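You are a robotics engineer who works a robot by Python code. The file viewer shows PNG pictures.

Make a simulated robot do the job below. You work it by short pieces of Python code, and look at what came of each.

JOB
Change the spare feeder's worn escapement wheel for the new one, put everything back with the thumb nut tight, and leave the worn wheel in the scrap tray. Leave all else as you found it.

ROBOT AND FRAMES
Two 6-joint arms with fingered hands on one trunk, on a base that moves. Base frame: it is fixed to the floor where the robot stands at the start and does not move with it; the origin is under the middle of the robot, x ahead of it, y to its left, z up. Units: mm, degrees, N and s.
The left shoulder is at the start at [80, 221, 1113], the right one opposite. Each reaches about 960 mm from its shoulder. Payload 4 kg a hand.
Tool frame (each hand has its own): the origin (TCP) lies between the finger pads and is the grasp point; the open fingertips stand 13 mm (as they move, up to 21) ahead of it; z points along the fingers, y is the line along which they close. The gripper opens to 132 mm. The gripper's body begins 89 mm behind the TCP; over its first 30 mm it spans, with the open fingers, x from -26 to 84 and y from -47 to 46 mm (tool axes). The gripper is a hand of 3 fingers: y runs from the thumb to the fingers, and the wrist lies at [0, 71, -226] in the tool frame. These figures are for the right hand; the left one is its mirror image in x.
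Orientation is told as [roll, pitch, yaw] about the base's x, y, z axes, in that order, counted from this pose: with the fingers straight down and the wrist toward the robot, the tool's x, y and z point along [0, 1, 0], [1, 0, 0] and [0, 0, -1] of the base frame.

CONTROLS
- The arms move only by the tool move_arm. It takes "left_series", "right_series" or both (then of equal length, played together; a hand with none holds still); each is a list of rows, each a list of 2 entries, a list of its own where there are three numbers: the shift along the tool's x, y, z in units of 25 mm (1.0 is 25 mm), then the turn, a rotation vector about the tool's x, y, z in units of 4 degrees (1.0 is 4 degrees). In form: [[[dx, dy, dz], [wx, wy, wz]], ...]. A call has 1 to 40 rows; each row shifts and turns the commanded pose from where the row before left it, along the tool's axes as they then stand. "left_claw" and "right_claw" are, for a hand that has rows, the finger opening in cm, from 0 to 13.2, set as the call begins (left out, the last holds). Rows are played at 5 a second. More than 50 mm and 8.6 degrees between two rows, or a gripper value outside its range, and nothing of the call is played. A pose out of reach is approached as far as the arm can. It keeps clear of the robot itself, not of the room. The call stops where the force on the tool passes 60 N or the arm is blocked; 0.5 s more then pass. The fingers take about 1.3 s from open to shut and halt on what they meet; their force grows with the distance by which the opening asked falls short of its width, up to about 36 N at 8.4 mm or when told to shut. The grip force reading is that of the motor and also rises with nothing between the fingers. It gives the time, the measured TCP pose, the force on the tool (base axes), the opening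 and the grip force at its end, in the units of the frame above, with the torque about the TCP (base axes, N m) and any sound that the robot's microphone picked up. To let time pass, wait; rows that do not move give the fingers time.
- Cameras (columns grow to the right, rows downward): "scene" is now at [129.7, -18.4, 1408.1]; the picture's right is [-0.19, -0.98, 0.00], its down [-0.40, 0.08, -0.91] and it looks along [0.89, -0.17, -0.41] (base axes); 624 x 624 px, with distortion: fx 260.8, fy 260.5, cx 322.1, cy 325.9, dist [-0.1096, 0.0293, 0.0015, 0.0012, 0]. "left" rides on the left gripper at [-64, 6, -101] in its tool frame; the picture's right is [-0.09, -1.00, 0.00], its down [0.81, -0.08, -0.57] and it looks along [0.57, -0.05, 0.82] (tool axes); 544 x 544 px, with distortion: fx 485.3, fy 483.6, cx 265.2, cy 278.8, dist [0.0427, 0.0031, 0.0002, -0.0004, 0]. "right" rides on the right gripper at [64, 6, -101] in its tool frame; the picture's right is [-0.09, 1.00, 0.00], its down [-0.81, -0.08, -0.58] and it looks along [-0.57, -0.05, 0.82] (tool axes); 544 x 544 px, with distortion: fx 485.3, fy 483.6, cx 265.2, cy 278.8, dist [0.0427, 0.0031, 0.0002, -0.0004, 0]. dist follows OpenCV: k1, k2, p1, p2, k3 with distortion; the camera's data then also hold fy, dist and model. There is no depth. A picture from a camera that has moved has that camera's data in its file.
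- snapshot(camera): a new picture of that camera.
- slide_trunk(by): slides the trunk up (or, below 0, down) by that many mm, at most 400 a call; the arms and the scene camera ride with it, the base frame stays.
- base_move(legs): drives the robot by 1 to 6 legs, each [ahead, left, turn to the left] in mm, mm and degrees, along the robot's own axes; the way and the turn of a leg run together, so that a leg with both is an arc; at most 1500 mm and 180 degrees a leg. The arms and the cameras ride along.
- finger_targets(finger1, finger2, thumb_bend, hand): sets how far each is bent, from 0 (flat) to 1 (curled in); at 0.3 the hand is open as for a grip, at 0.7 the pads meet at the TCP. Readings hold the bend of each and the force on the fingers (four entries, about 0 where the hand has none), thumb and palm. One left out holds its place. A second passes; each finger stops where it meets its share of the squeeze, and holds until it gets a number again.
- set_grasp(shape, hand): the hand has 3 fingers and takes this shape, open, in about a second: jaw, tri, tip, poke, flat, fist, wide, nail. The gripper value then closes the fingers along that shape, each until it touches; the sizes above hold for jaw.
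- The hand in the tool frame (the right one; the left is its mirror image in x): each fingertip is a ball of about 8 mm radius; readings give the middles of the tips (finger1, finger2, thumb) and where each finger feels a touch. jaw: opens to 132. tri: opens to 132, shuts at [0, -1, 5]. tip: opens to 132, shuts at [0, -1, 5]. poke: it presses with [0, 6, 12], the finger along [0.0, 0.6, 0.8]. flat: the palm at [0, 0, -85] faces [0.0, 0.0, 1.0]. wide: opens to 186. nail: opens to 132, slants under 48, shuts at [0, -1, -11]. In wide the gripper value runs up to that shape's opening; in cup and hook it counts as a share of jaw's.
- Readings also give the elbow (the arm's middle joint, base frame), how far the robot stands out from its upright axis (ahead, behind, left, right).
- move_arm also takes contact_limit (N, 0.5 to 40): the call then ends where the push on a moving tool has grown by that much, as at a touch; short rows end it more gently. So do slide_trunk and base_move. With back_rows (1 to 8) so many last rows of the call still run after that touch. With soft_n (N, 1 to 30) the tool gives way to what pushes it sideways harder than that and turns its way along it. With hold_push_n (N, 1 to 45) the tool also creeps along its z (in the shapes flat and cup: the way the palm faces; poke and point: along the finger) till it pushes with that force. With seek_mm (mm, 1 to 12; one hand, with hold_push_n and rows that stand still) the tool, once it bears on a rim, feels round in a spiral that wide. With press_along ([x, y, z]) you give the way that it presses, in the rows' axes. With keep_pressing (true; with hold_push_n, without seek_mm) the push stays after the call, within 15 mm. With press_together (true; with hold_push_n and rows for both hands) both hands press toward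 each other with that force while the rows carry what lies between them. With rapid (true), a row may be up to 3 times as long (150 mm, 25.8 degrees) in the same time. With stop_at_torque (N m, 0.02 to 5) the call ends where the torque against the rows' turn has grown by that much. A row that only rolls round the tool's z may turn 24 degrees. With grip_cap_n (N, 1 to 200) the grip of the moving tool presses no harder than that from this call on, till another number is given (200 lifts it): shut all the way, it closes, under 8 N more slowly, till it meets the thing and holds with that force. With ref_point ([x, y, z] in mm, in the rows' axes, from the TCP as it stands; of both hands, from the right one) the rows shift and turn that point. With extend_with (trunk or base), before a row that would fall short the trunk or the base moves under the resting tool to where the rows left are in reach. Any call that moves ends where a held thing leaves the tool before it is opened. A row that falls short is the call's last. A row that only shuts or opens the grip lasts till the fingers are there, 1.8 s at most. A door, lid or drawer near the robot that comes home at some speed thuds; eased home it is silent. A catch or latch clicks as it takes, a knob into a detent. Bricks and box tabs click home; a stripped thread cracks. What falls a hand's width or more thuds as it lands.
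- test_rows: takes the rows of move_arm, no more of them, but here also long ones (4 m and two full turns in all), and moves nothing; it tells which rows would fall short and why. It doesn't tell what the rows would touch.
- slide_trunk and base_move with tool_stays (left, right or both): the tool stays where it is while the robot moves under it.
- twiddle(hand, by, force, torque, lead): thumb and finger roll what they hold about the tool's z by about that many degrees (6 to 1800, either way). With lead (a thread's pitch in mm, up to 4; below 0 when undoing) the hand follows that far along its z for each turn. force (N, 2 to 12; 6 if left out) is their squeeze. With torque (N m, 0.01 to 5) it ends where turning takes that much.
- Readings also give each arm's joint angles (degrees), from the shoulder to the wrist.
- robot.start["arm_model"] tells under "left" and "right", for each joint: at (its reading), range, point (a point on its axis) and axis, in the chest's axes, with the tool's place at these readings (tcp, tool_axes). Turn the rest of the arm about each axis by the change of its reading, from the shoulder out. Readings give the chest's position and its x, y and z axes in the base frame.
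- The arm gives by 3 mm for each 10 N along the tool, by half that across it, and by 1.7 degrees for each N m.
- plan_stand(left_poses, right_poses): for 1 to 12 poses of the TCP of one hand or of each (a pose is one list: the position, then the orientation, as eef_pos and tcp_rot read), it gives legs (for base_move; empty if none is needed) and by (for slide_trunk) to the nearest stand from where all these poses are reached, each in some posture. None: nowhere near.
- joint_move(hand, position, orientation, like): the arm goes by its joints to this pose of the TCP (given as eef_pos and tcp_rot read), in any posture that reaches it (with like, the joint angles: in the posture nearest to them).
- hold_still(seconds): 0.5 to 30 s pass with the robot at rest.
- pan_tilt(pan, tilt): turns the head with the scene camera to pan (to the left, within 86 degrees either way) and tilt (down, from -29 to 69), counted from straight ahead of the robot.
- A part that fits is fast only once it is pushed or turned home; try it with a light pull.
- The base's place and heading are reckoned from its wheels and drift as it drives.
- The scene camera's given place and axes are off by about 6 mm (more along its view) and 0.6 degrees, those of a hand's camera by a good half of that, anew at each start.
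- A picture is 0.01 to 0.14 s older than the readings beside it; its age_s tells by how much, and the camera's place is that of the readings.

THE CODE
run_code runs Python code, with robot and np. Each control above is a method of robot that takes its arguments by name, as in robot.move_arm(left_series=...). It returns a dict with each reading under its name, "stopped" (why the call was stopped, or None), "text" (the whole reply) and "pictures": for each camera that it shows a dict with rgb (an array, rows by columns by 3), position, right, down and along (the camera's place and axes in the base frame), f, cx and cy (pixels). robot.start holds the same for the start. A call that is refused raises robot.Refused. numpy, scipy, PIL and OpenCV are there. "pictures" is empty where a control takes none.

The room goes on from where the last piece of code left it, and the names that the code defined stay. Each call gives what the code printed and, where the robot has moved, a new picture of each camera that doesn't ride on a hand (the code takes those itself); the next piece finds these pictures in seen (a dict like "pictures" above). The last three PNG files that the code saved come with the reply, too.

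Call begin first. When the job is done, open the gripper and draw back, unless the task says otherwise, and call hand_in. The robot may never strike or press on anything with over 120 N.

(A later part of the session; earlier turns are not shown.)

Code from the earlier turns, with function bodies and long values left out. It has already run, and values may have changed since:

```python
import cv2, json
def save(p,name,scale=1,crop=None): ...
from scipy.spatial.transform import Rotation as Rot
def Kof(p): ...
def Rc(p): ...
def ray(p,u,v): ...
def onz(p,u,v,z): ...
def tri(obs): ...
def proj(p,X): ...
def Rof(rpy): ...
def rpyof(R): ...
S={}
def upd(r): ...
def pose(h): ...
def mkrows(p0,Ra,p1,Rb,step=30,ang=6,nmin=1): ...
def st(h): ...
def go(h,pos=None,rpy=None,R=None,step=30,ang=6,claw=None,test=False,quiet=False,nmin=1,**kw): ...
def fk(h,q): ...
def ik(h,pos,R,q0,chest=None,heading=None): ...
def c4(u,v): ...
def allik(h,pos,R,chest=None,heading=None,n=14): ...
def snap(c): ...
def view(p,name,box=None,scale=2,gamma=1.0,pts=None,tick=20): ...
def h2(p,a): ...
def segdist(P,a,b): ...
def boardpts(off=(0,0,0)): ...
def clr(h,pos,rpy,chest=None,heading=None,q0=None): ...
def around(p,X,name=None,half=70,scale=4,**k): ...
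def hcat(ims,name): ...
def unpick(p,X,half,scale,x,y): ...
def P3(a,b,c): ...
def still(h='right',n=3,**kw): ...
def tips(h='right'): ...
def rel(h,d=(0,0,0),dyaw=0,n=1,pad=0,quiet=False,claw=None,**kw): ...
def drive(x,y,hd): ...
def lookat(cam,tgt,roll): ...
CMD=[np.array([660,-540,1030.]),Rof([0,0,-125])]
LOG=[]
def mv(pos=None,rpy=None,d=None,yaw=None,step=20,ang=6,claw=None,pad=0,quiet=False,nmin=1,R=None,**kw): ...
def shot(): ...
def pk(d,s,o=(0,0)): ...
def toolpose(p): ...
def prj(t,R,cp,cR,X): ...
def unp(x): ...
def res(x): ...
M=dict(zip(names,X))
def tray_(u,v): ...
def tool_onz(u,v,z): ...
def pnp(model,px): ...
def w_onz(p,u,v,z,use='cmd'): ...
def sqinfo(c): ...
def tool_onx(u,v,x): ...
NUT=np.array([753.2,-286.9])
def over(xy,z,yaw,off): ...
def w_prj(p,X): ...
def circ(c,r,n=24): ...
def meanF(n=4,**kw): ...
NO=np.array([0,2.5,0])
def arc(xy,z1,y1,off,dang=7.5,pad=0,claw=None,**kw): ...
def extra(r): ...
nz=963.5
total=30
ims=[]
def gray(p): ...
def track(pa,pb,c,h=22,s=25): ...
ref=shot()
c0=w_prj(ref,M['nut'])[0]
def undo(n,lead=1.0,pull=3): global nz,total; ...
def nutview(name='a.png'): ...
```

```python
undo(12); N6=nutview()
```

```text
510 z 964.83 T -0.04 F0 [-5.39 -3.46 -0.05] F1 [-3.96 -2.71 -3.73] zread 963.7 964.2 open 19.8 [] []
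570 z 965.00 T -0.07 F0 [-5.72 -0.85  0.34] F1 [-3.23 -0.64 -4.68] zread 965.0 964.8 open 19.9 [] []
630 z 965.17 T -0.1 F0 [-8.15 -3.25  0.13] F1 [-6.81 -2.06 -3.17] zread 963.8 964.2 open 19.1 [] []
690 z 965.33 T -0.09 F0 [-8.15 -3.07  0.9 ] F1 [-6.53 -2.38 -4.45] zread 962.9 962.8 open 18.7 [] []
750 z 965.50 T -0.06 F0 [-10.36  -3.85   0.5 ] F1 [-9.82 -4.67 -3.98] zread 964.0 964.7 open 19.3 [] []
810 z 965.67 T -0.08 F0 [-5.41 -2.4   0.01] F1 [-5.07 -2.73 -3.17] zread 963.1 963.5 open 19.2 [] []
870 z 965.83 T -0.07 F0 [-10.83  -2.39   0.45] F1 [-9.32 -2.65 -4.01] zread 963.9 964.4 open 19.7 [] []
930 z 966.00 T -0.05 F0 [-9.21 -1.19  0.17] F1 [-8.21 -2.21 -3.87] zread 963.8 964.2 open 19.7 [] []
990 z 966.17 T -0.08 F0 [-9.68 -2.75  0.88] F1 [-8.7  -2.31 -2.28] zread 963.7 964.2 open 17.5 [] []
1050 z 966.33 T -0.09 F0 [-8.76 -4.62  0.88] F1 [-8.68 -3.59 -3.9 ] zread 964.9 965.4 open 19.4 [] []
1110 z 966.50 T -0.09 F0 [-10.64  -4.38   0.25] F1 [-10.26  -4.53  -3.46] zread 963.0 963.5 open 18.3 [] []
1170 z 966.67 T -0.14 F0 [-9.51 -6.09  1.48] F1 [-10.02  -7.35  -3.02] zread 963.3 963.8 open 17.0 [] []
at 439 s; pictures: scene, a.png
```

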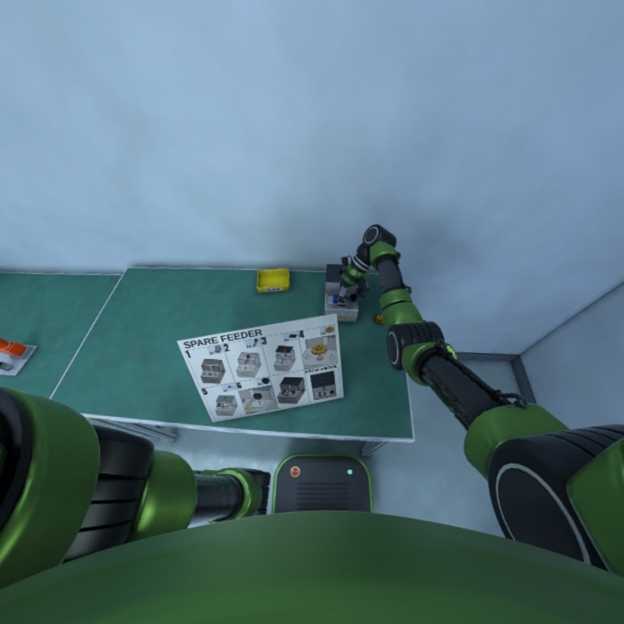

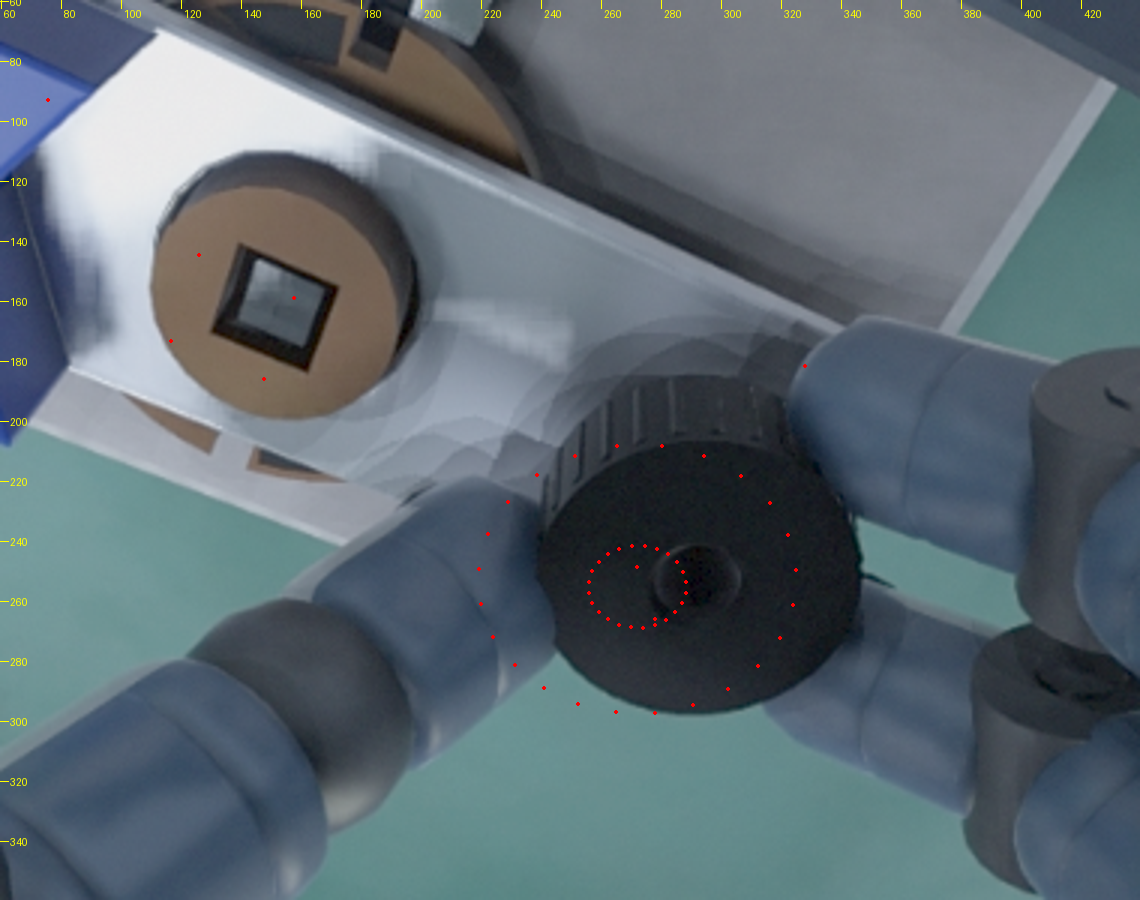

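```python
still(n=5,right_claw=3.3)
print(np.array(S['right_eef_pos'])-CMD[0],S['right_tcp_rot'],S['chest position'],S['robot x, y, heading'])
devs=[]
for y in (-70,-80,-92):
    arc(NUT,nz,y,NO,pad=1);devs.append(np.array(S['right_eef_pos'])-CMD[0]);print(devs[-1],S['right_tcp_rot'])
N7=nutview()
```

```text
[-4.83  3.09 -3.37] [-0.6, 0.2, -61.9] [84.6, -181.9, 1445.2] [85.4, -182.3, 0.3]
[-0.04  4.75 -1.67] [-0.3, 0.0, -69.5]
[ 0.83  6.14 -2.07] [-0.5, -0.2, -79.6]
[ 1.41  5.3  -3.27] [-0.2, -0.3, -91.7]
at 444 s; pictures: scene, a.png
```

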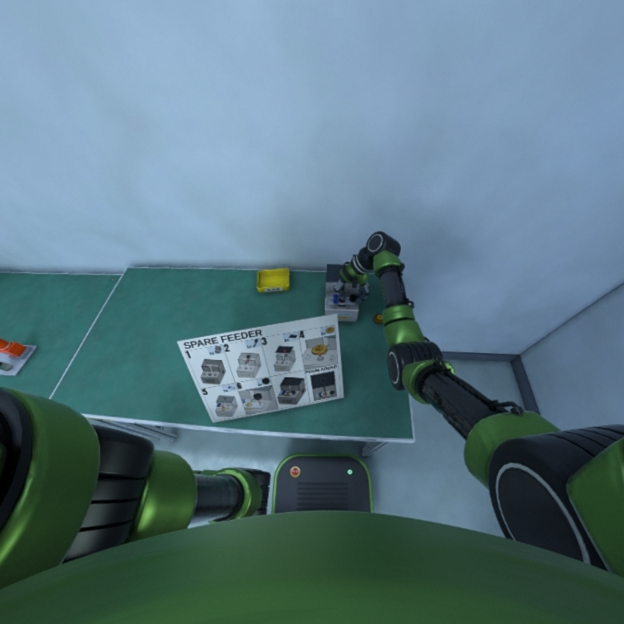

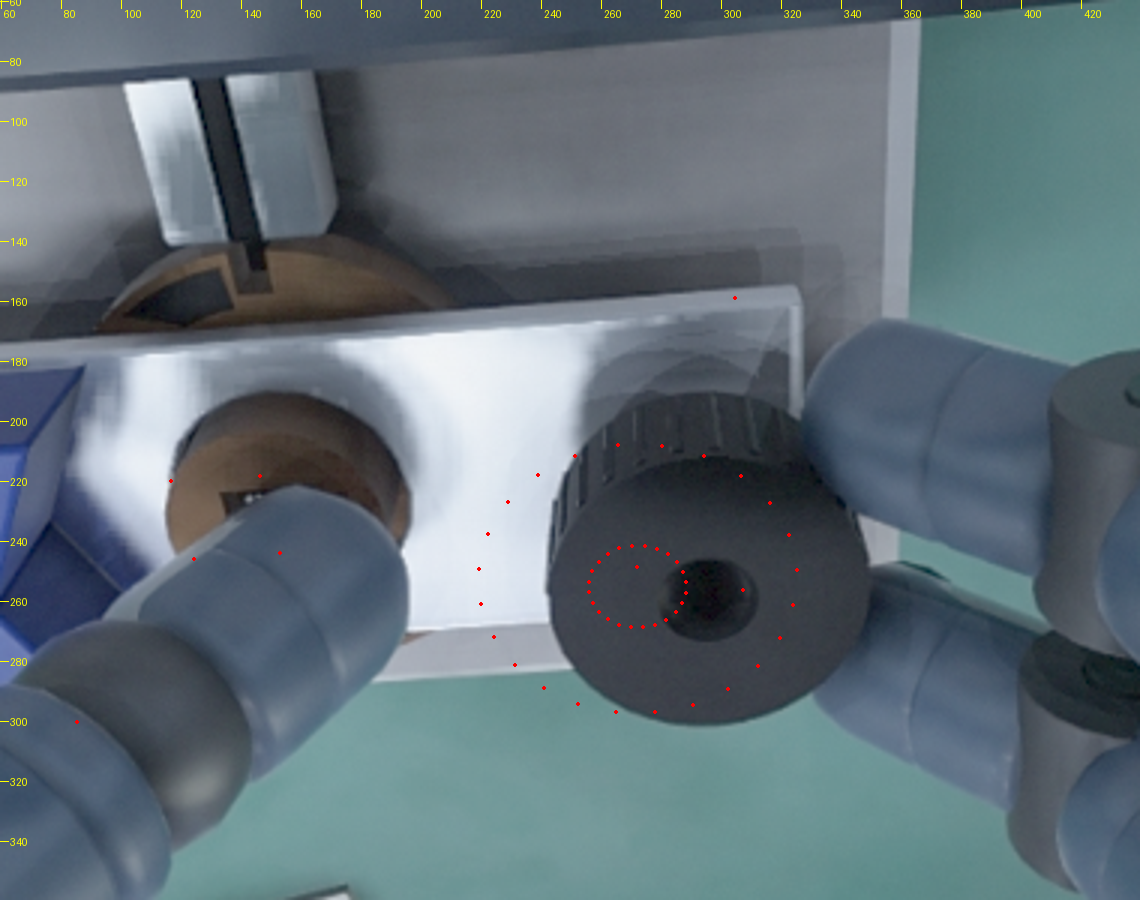

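```python
CMD[0]=CMD[0]+np.array([.8,5.5,-2.6])
def fix(g=.35):
    pm,Rm=pose('right');d=pm-CMD[0];CMD[0]=CMD[0]+g*d
    e=Rot.from_matrix(Rm@CMD[1].T).as_rotvec();CMD[1]=Rot.from_rotvec(e*g*.7).as_matrix()@CMD[1];return d
mv(over(NUT,nz,-92,NO),yaw=-92,step=3,pad=1);fix()
def undo(n,lead=1.0,pull=3):
    global nz,total
    for i in range(n):
        still(n=4,right_claw=2.9)
        arc(NUT,nz,-92,NO);d1=fix()
        arc(NUT,nz,-122,NO);d2=fix()
        still(n=6,right_claw=0,grip_cap_n=12)
        nz+=lead/6
        r=arc(NUT,nz,-62,NO,pad=3); total+=60
        T=S['right_torque'][2];ex=extra(r)
        F0=np.array(S['right_mean force']);z0=S['right_eef_pos'][2]
        r=mv(d=(0,0,pull),pad=4,quiet=True);F1=np.array(S['right_mean force'])
        print(total,'z %.2f'%nz,d1,d2,'T',T,'F0',F0,'F1',F1,'zread',z0,S['right_eef_pos'][2],'open',S['right_opening'],ex,extra(r))
        if F1[2]-F0[2]>-1.0: print('free?');return True
        mv(d=(0,0,-pull),quiet=True)
undo(6);N8=nutview()
```

```text
cmd [ 753.29 -284.4   966.67] [  0.   0. -92.] dev [-1.29  0.9   0.33] [-0.29  0.21  0.3 ] F [-0.1, -0.2, -0.3] T [0.02, 0.01, -0.04] open 33.7 grip 0.0 
1230 z 966.83 [0.41 0.6  0.03] [0.18 0.88 0.23] T -0.05 F0 [ 0.07 -3.29 -0.14] F1 [ 0.23 -3.08 -3.19] zread 965.8 966.3 open 18.3 [] []
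1290 z 967.00 [ 0.61 -0.4  -2.23] [-0.92 -0.82  1.07] T -0.01 F0 [-2.71 -2.56 -0.1 ] F1 [-2.59 -2.15 -4.85] zread 968.5 968.0 open 17.1 [] []
1350 z 967.17 [0.41 0.3  0.5 ] [ 1.98 -0.02  0.2 ] T -0.04 F0 [ 1.8  -1.51 -0.07] F1 [ 3.69 -1.25 -3.65] zread 966.2 966.7 open 18.3 [] []
1410 z 967.33 [-0.59  0.    0.03] [1.58 0.78 1.03] T -0.01 F0 [ 1.56 -0.64 -0.03] F1 [ 3.25  0.26 -5.14] zread 968.0 967.8 open 17.9 [] []
1470 z 967.50 [-0.79  1.5   0.87] [0.38 0.48 0.07] T -0.05 F0 [ 0.01 -2.26  0.32] F1 [-0.56 -1.63 -3.72] zread 968.7 967.2 open 16.9 [] []
1530 z 967.67 [-0.99 -0.3  -0.3 ] [-0.92 -0.42  0.1 ] T -0.02 F0 [-2.96 -1.91  0.23] F1 [-2.4  -1.51 -2.99] zread 967.2 967.6 open 19.8 [] []
at 507 s; pictures: scene, a.png
```

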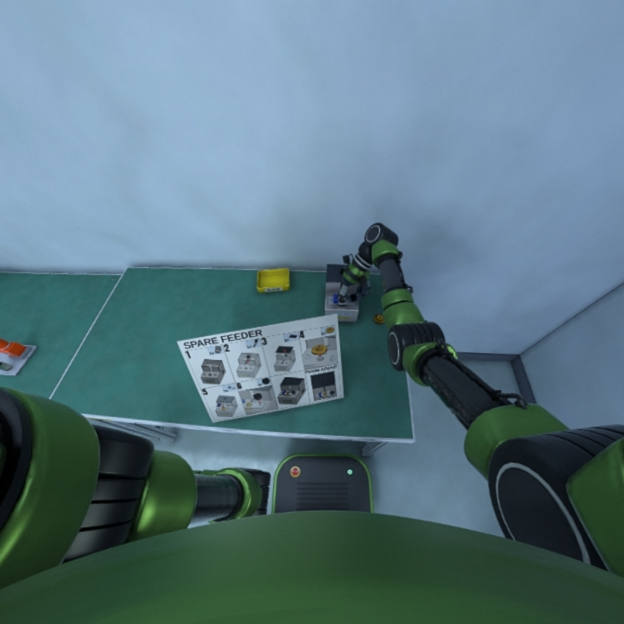

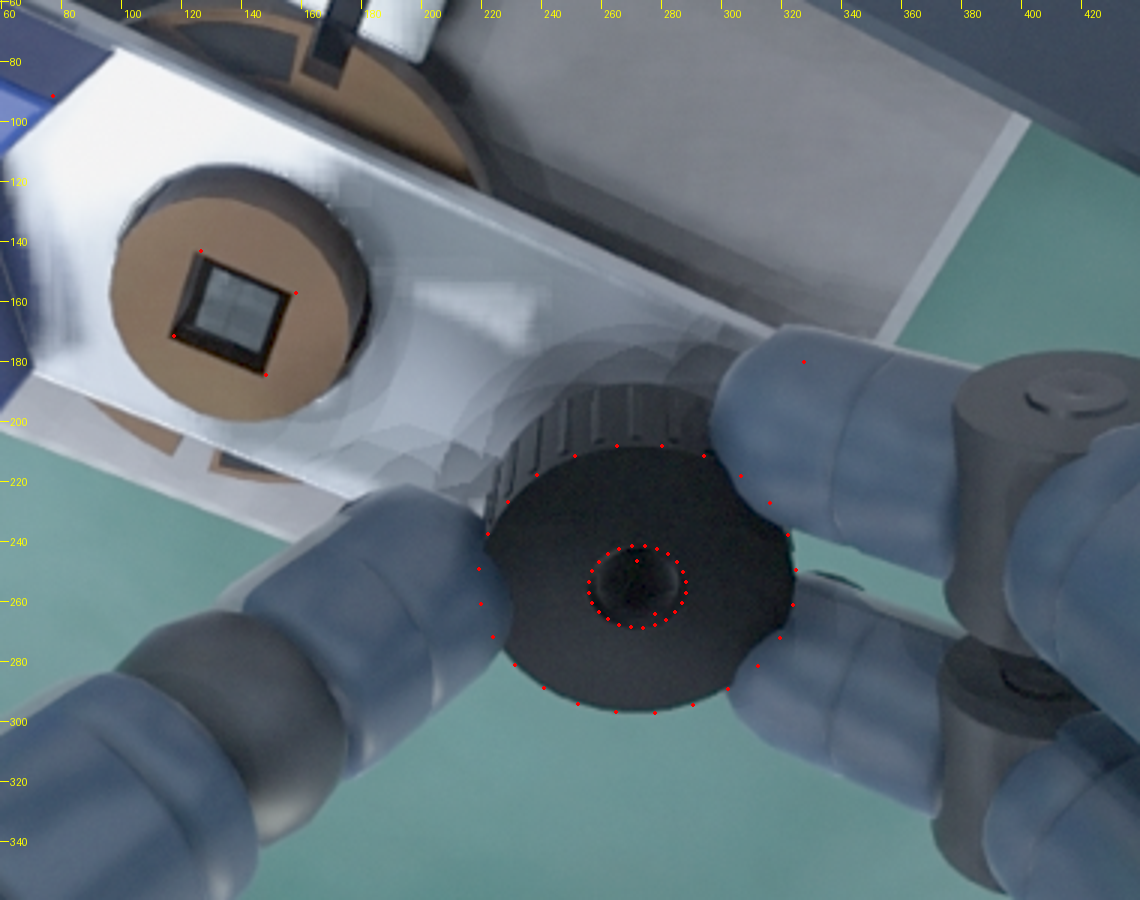

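```python
undo(12);N9=nutview()
```

```text
1590 z 967.83 [ 0.21  1.1  -0.27] [ 0.88 -1.32 -0.67] T -0.04 F0 [-2.1  -1.88  0.1 ] F1 [-1.15 -2.88 -3.96] zread 968.5 969.0 open 18.6 [] []
1650 z 968.00 [-0.59  0.7  -2.43] [ 0.38  1.68 -0.53] T -0.01 F0 [-3.91 -2.26  0.13] F1 [-2.95 -0.96 -4.72] zread 967.7 967.8 open 18.9 [] []
1710 z 968.17 [0.31 0.4  0.6 ] [0.68 0.78 1.6 ] T -0.03 F0 [-1.39  1.22 -0.14] F1 [-1.36  1.48 -5.08] zread 967.1 968.0 open 19.3 [] []
1770 z 968.33 [ 0.11 -0.7  -0.17] [ 0.98  1.68 -1.37] T -0.02 F0 [-0.91 -0.34 -0.04] F1 [-1.53 -0.16 -4.24] zread 967.2 969.4 open 17.8 [] []
1830 z 968.50 [-0.79 -0.2   0.07] [-0.22 -0.22  1.17] T -0.01 F0 [-0.57 -2.08 -0.3 ] F1 [-0.35 -2.78 -3.43] zread 968.4 968.9 open 17.9 [] []
1890 z 968.67 [0.71 0.4  0.8 ] [ 0.28 -1.82 -1.4 ] T -0.03 F0 [ 0.12 -3.57  0.09] F1 [ 1.82 -3.18 -4.95] zread 967.8 968.0 open 18.7 [] []
1950 z 968.83 [-0.49  2.   -0.27] [ 1.08 -0.02  1.33] T -0.03 F0 [-1.56 -3.3   0.13] F1 [ 0.08 -3.12 -3.32] zread 969.6 970.1 open 17.0 [] []
2010 z 969.00 [ 0.91  1.7  -0.03] [-0.22 -1.02  0.37] T -0.08 F0 [-1.6  -2.76  0.07] F1 [-2.3  -1.35 -3.75] zread 968.9 969.3 open 19.0 [] []
2070 z 969.17 [ 0.41 -1.   -0.6 ] [1.38 0.48 0.2 ] T -0.07 F0 [-1.8  -3.66 -0.21] F1 [-0.33 -3.53 -3.43] zread 969.1 969.5 open 18.6 [] []
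2130 z 969.33 [-1.79  0.3   0.03] [-0.22  0.68  0.43] T -0.05 F0 [-4.22 -1.95  0.32] F1 [-3.21 -1.91 -4.79] zread 969.0 969.7 open 17.3 [] []
2190 z 969.50 [-0.19  2.1  -0.63] [0.28 0.28 0.07] T 0.01 F0 [ 0.31 -1.59  0.51] F1 [ 0.08 -0.24 -0.22] zread 969.3 972.5 open 17.5 [] []
free?
at 624 s; pictures: scene, a.png
```

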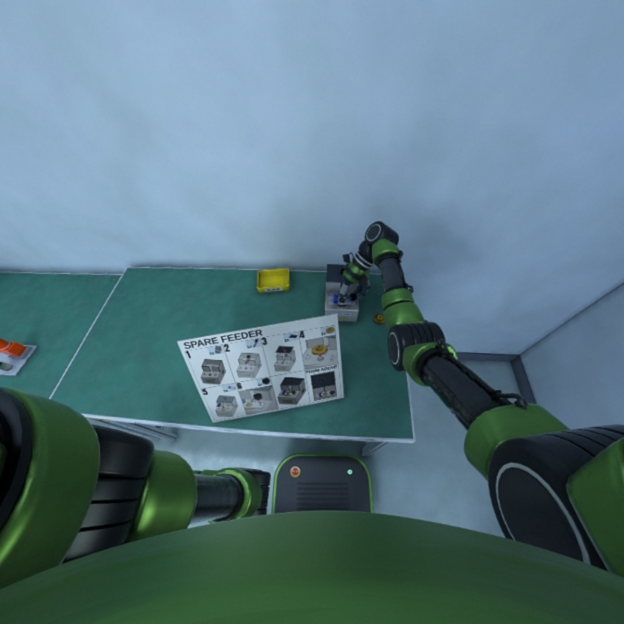

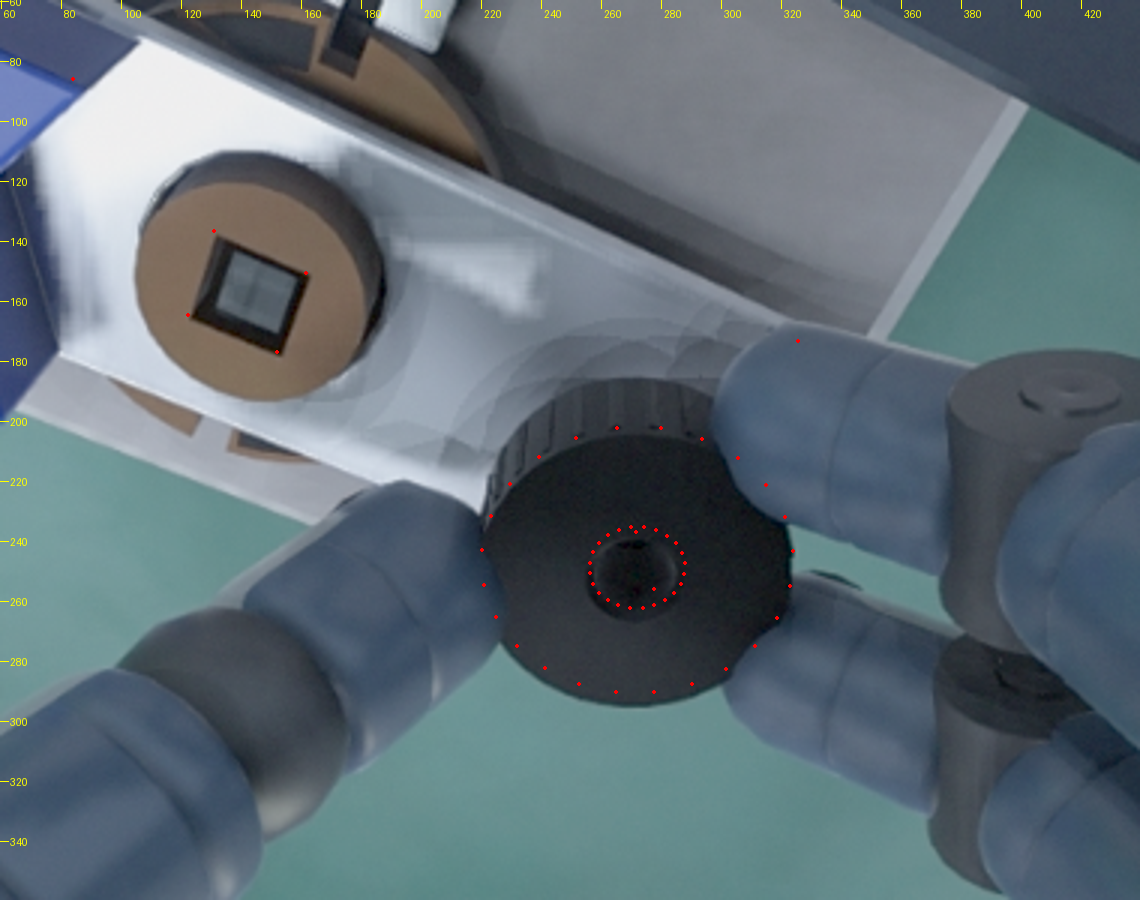

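```python
mv(d=(0,0,12),step=1.5,contact_limit=4); fix()
mv(d=(0,0,20),step=5); fix()
N10=shot()
mv(over(NUT,1010,-92,NO),yaw=-92,step=10,pad=1); fix()
N11=shot()
hcat([view(p,None,(60,20,440,340),scale=2.2,gamma=.6) for p in (N10,N11)],'a.png')
```

```text
cmd [ 752.03 -284.69  984.5 ] [  0.   0. -62.] dev [-0.43 -0.61 -1.6 ] [0.  0.  0.2] F [-0.2, -0.3, 0.0] T [-0.01, -0.01, 0.0] open 17.5 grip 10.5 
cmd [ 751.88 -284.91 1003.94] [  0.     0.   -61.95] dev [ 0.22  0.61 -0.24] [ 0.05 -0.09  0.15] F [-0.3, 0.7, -0.4] T [0.01, 0.0, 0.01] open 17.5 grip 10.3 
cmd [ 753.29 -284.4  1010.  ] [  0.   0. -92.] dev [-0.09  1.1   1.4 ] [-0.2   0.11 -0.1 ] F [-0.3, 1.8, -0.3] T [0.02, 0.02, 0.01] open 17.5 grip 10.3
at 629 s; pictures: scene, a.png
```

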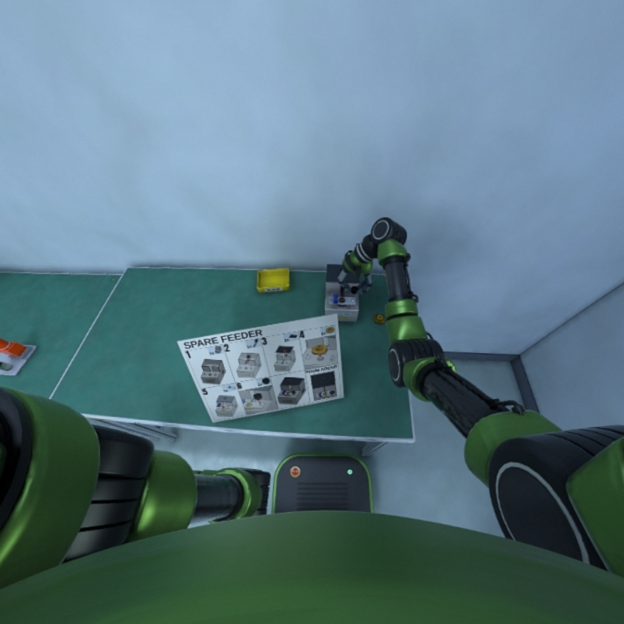

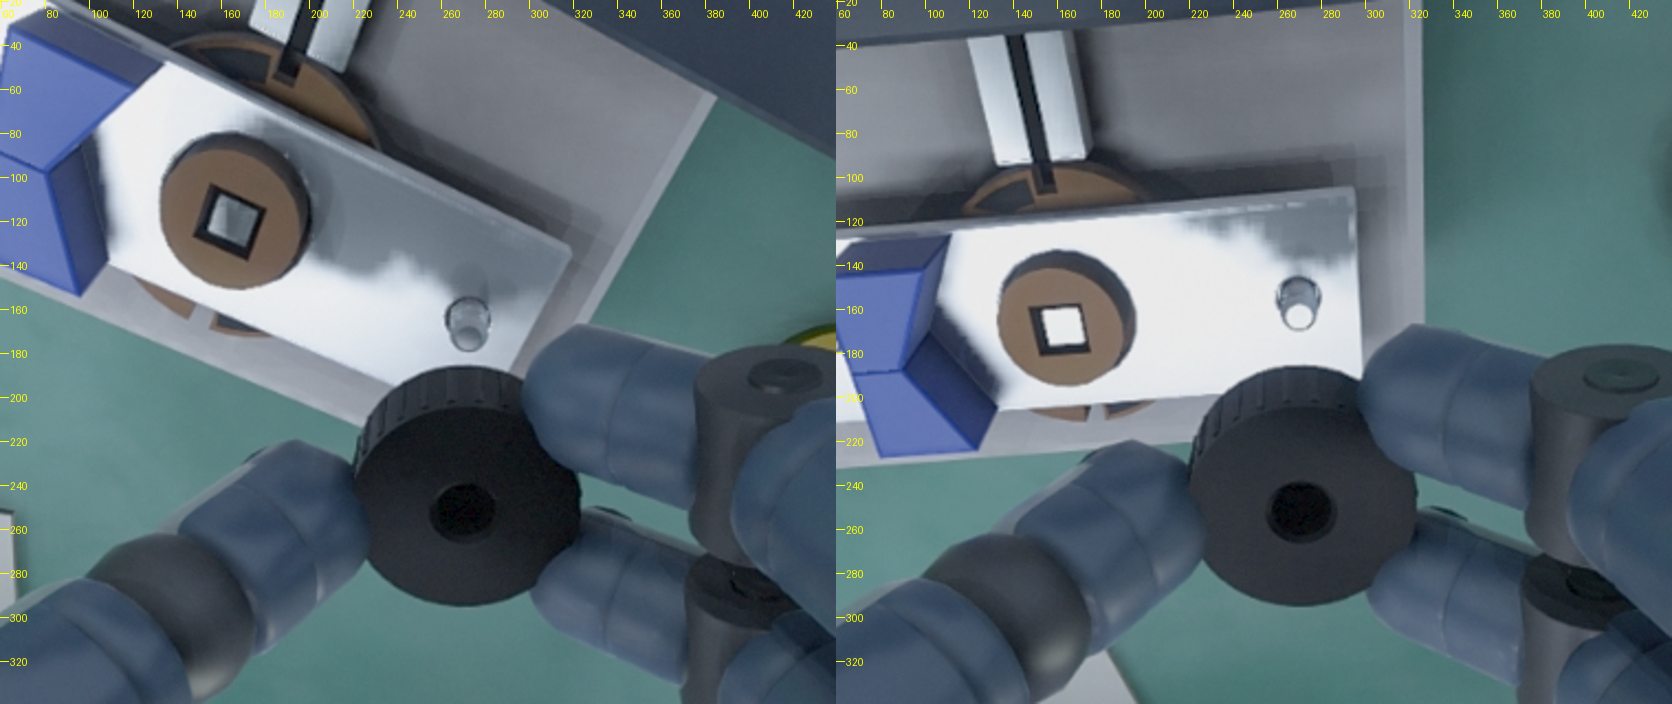

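```python
mv([675,-400,1000],step=20); fix()
mv([675,-400,885],yaw=-92,step=15); fix()
mv(d=(0,0,-20),step=.7,contact_limit=2.5)
print(meanF(4))
N12=shot()
```

```text
cmd [ 675. -400. 1000.] [ -0.02  -0.05 -92.02] dev [-0.2 -1.1  0.4] [-0.05  0.08  0.02] F [0.3, 0.3, -0.1] T [-0.04, 0.01, 0.02] open 17.5 grip 10.1 
cmd [ 675. -400.  885.] [  0.   0. -92.] dev [ 1.5  1.6 -0.8] [-0.2   0.11 -0.1 ] F [0.0, 0.4, 0.2] T [0.0, -0.05, -0.01] open 17.5 grip 11.7 
cmd [ 675.52 -399.44  871.6 ] [ -0.02  -0.05 -92.02] dev [-0.12 -0.06  0.  ] [-0.15  0.08  0.02] F [0.4, -0.8, 0.2] T [-0.01, 0.0, -0.02] open 17.6 grip 11.9 STOP stopped in row 23 (right hand): the force on the tool changed by as mu
[0.34 0.11 0.1 ]
at 639 s; pictures: scene
```

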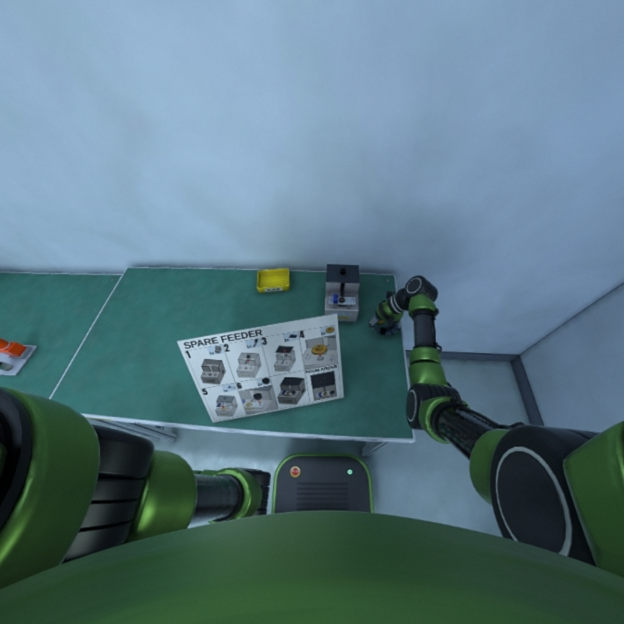

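```python
still(n=6,right_claw=3.2)
mv(d=(0,0,35),step=7,pad=1);fix()
N13=shot()
HC=np.mean([M[k] for k in('hBL','hBR','hFL','hFR')],0)
FY=-2.4
Ux=np.array([np.cos(np.radians(FY)),np.sin(np.radians(FY)),0]);Uy=np.array([-Ux[1],Ux[0],0])
RT=Rof([0,0,-90+FY])@Rot.from_euler('x',-3,degrees=True).as_matrix()
TAB=HC+23.1*Uy
mv([680,-390,1000],step=25);fix()
mv(np.r_[TAB[:2],1005],R=RT,step=25,claw=1.9);fix()
mv(np.r_[TAB[:2],978],R=RT,step=9,pad=2);fix()
T1=shot()
view(N13,'b.png',(60,20,440,340),scale=2.2,gamma=.6)
view(T1,'a.png',(120,80,544,360),scale=3,gamma=.8,pts=w_prj(T1,list(M.values())))
print(S['right_fingertips'])
```

```text
cmd [ 675.52 -399.44  906.6 ] [ -0.02  -0.05 -92.02] dev [-0.52 -0.16  1.  ] [-0.15  0.08  0.02] F [0.1, -0.1, -0.2] T [-0.01, -0.01, 0.02] open 31.0 grip 0.0 
cmd [ 680. -390. 1000.] [ -0.04  -0.09 -92.02] dev [ 0.3  2.  -0.8] [-0.12 -0.04 -0.08] F [0.3, 0.5, -0.8] T [-0.01, -0.02, -0.02] open 31.0 grip 0.0 
cmd [ 755.78 -225.98 1005.  ] [  0.   -3.  -92.4] dev [0.02 0.68 1.8 ] [0.1  0.1  0.19] F [0.0, -0.7, -0.1] T [0.02, 0.0, 0.03] open 19.0 grip 0.0 
cmd [ 755.78 -225.98  978.  ] [  0.   -3.  -92.4] dev [ 0.82 -0.82 -1.3 ] [0.01 0.2  0.19] F [-0.4, 0.1, 0.0] T [-0.01, -0.02, 0.03] open 19.0 grip 0.1 
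[[12.6, 16.7, 5.4], [-12.4, 16.7, 5.2], [0.2, -18.4, 3.8]]
at 648 s; pictures: scene, b.png, a.png
```

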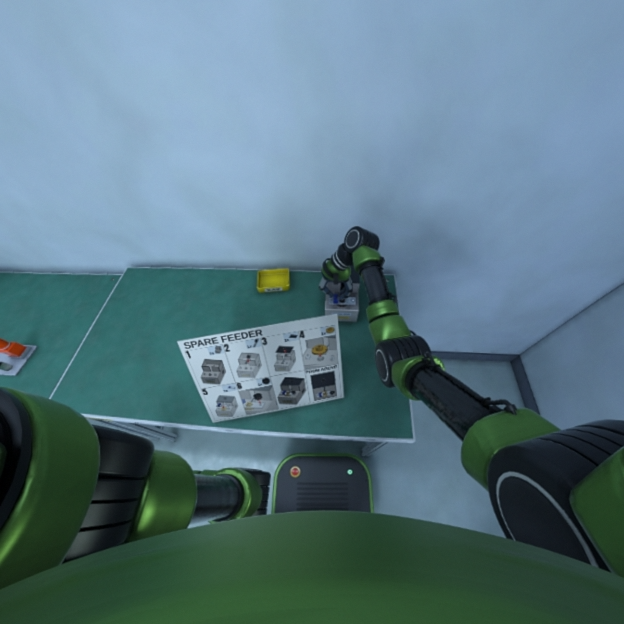

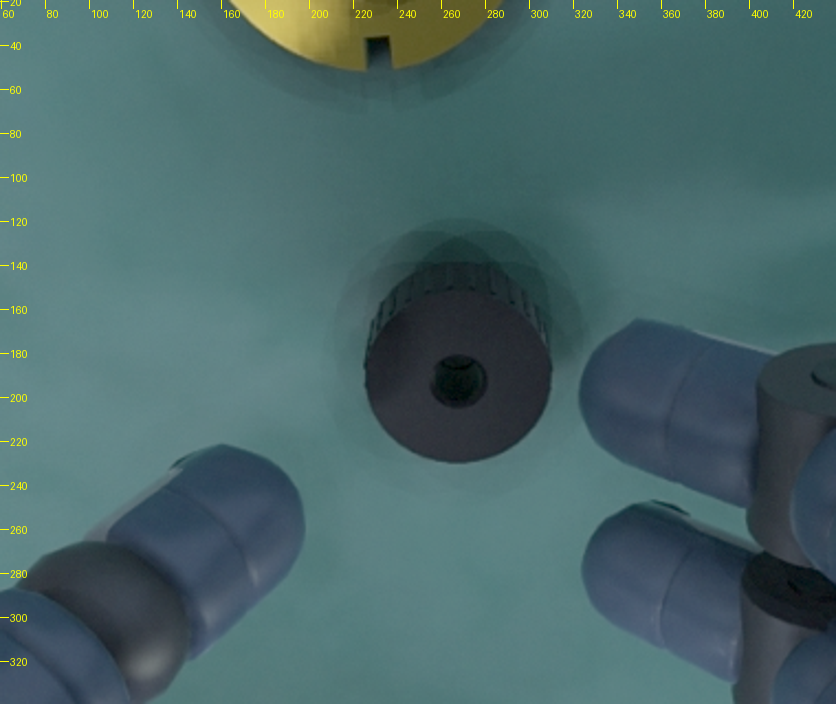

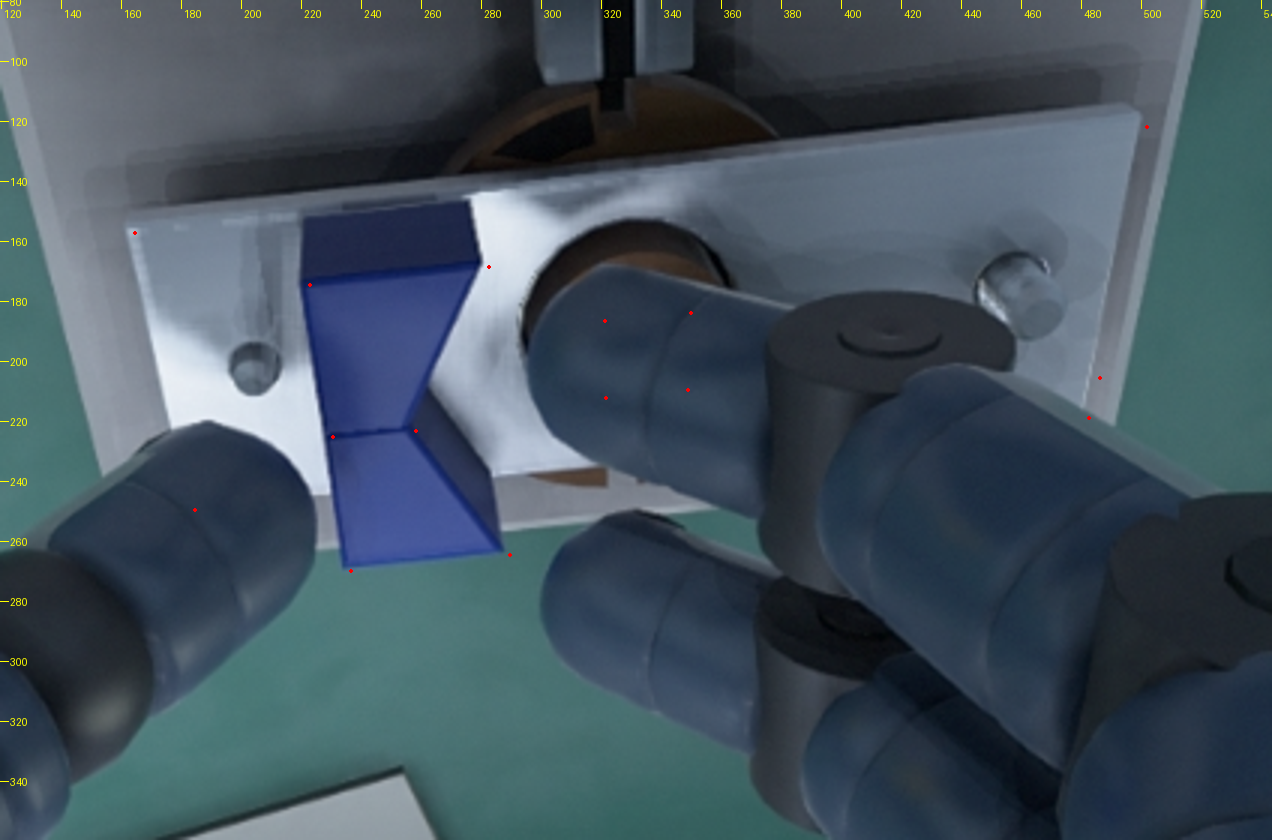

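```python
mv(np.r_[TAB[:2],968],R=RT,step=5);fix()
mv(np.r_[TAB[:2],958.5],R=RT,step=.6,contact_limit=2)
print(tips(),S['right_finger forces'],[l for l in robot.hold_still(seconds=.5)['text'].split('\n') if 'touch' in l])
T2=shot()
view(T2,'a.png',(120,80,544,360),scale=3,gamma=.8,pts=w_prj(T2,list(M.values())))
```

```text
cmd [ 755.78 -225.98  968.  ] [  0.   -3.  -92.4] dev [0.42 0.88 0.5 ] [0.01 0.2  0.19] F [-0.4, 0.0, 0.2] T [-0.01, 0.02, -0.01] open 19.0 grip 0.1 
cmd [ 755.83 -225.89  961.44] [ -0.01  -3.   -92.39] dev [ 0.27 -2.11  0.06] [0.01 0.18 0.18] F [0.5, 0.5, 0.7] T [-0.02, 0.04, 0.0] open 19.3 grip 0.1 STOP stopped in row 13 (right hand): the force on the tool changed by as mu
[[ 768.02 -245.43  956.94]
 [ 743.04 -244.46  957.22]
 [ 756.98 -209.84  956.74]] [0.3, 0.1, 0.0, 0.1, 0.0, 0.0] []
at 653 s; pictures: scene, a.png
```

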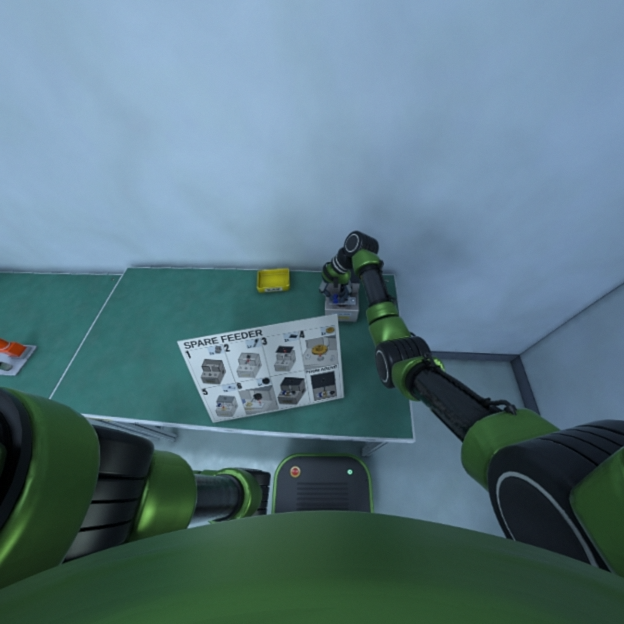

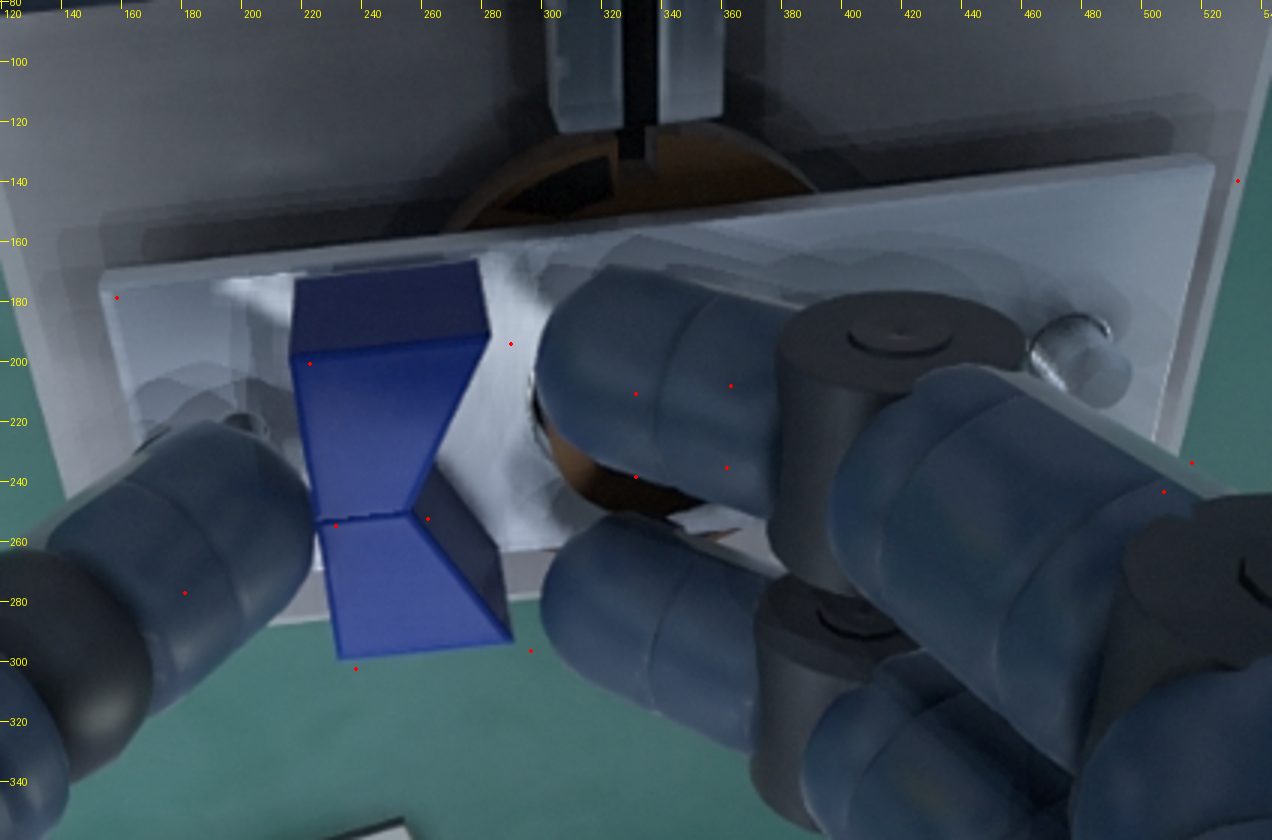

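```python
mv(d=(0,1.2,0.3),pad=1)
still(n=8,right_claw=0,grip_cap_n=3); print(S['right_opening'],S['right_fingertips'],S['right_finger forces'],S['right_mean force'])
mv(d=(0,0,-2),step=.5,contact_limit=2)
still(n=6,right_claw=0,grip_cap_n=22); print(S['right_opening'],S['right_fingertips'],S['right_finger forces'],S['right_mean force'],tips())
T3=shot()
view(T3,'a.png',(120,80,544,360),scale=3,gamma=.8,pts=w_prj(T3,list(M.values())))
```

```text
cmd [ 755.83 -224.69  961.74] [ -0.01  -3.   -92.39] dev [-0.03 -2.01  1.26] [0.11 0.18 0.28] F [0.3, -0.1, -0.4] T [-0.02, 0.05, 0.03] open 19.5 grip 0.1 
10.0 [[11.7, 14.1, 6.3], [-12.5, 13.6, 5.6], [-0.2, -15.5, 3.5]] [1.9, 1.9, 0.0, 0.0, 4.0, 0.0] [0.15, 0.11, 0.35]
cmd [ 755.83 -224.69  961.74] [ -0.01  -3.   -92.39] dev [ 0.17 -2.41  1.46] [0.11 0.18 0.28] F [-0.8, 0.4, 0.0] T [0.0, 0.04, 0.01] open 10.0 grip 2.9 STOP stopped in row 4 (right hand): the force on the tool changed by as muc
11.2 [[12.2, 13.1, 4.4], [-12.1, 13.7, 4.7], [-0.6, -13.2, 3.0]] [10.2, 10.7, 0.0, 0.1, 20.6, 0.0] [-0.12, 0.15, -0.08] [[ 767.67 -240.87  959.37]
 [ 743.37 -240.55  959.14]
 [ 755.9  -214.06  959.41]]
at 658 s; pictures: scene, a.png
```

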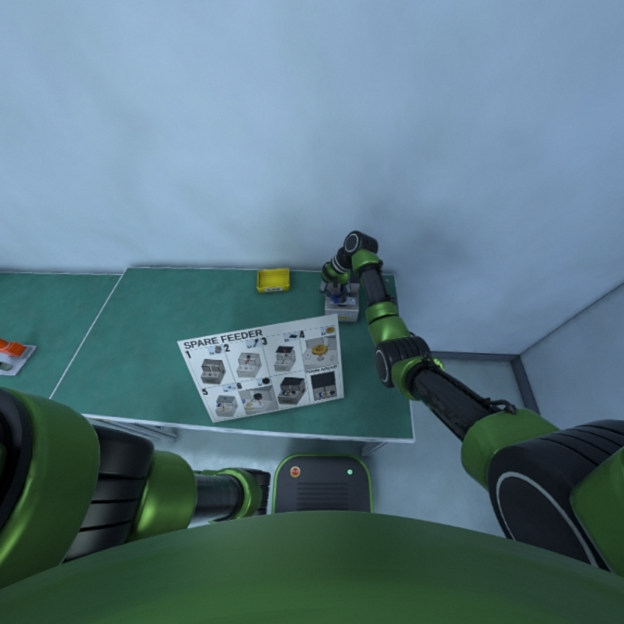

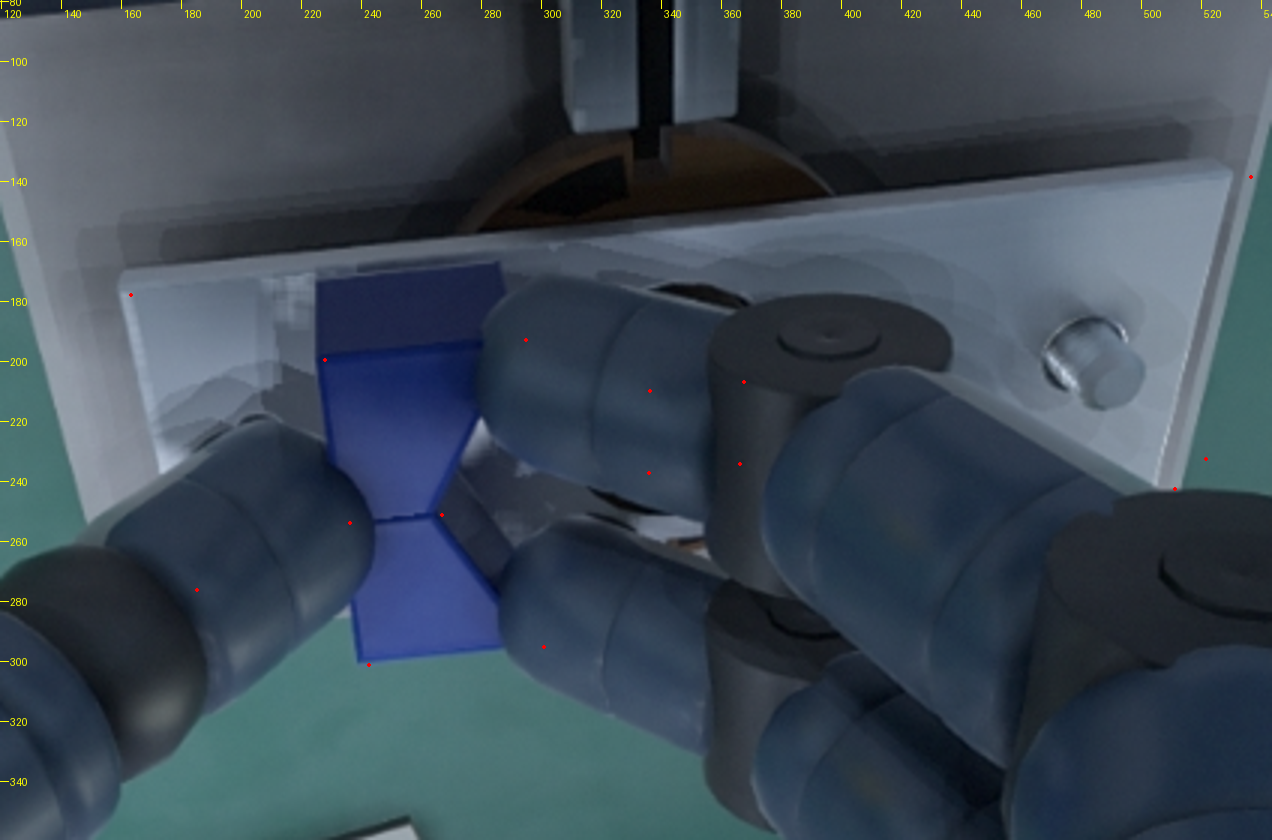

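```python
still(n=6,right_claw=1.55); print(S['right_opening'],S['right_fingertips']);fix(.5)
mv(np.r_[TAB[:2],958.0],R=RT,step=.5,contact_limit=3)
print(tips(),S['right_finger forces'])
still(n=8,right_claw=0,grip_cap_n=22); print(S['right_opening'],S['right_fingertips'],S['right_finger forces'],S['right_mean force'],tips())
T3=shot()
view(T3,'a.png',(120,80,544,360),scale=3,gamma=.8,pts=w_prj(T3,list(M.values())))
```

```text
15.5 [[11.7, 15.5, 5.3], [-12.1, 16.0, 4.5], [0.2, -15.0, 2.7]]
cmd [ 755.91 -225.85  962.27] [ -0.04  -3.   -92.32] dev [-0.11 -0.75  0.03] [0.   0.06 0.12] F [0.0, 1.2, 0.4] T [-0.02, -0.01, -0.01] open 15.4 grip 0.0 STOP stopped in row 6 (right hand): the force on the tool changed by as muc
[[ 766.88 -242.79  957.8 ]
 [ 743.4  -241.76  958.33]
 [ 756.56 -211.78  958.82]] [0.8, 0.5, 0.0, 0.1, 1.5, 0.1]
14.6 [[11.1, 12.4, 5.4], [-11.9, 13.0, 3.9], [0.0, -13.4, 1.9]] [9.1, 9.5, 0.1, 0.0, 19.5, 0.0] [1.16, 0.87, 0.08] [[ 764.81 -239.79  956.08]
 [ 741.8  -239.43  957.61]
 [ 754.71 -213.43  958.18]]
at 663 s; pictures: scene, a.png
```

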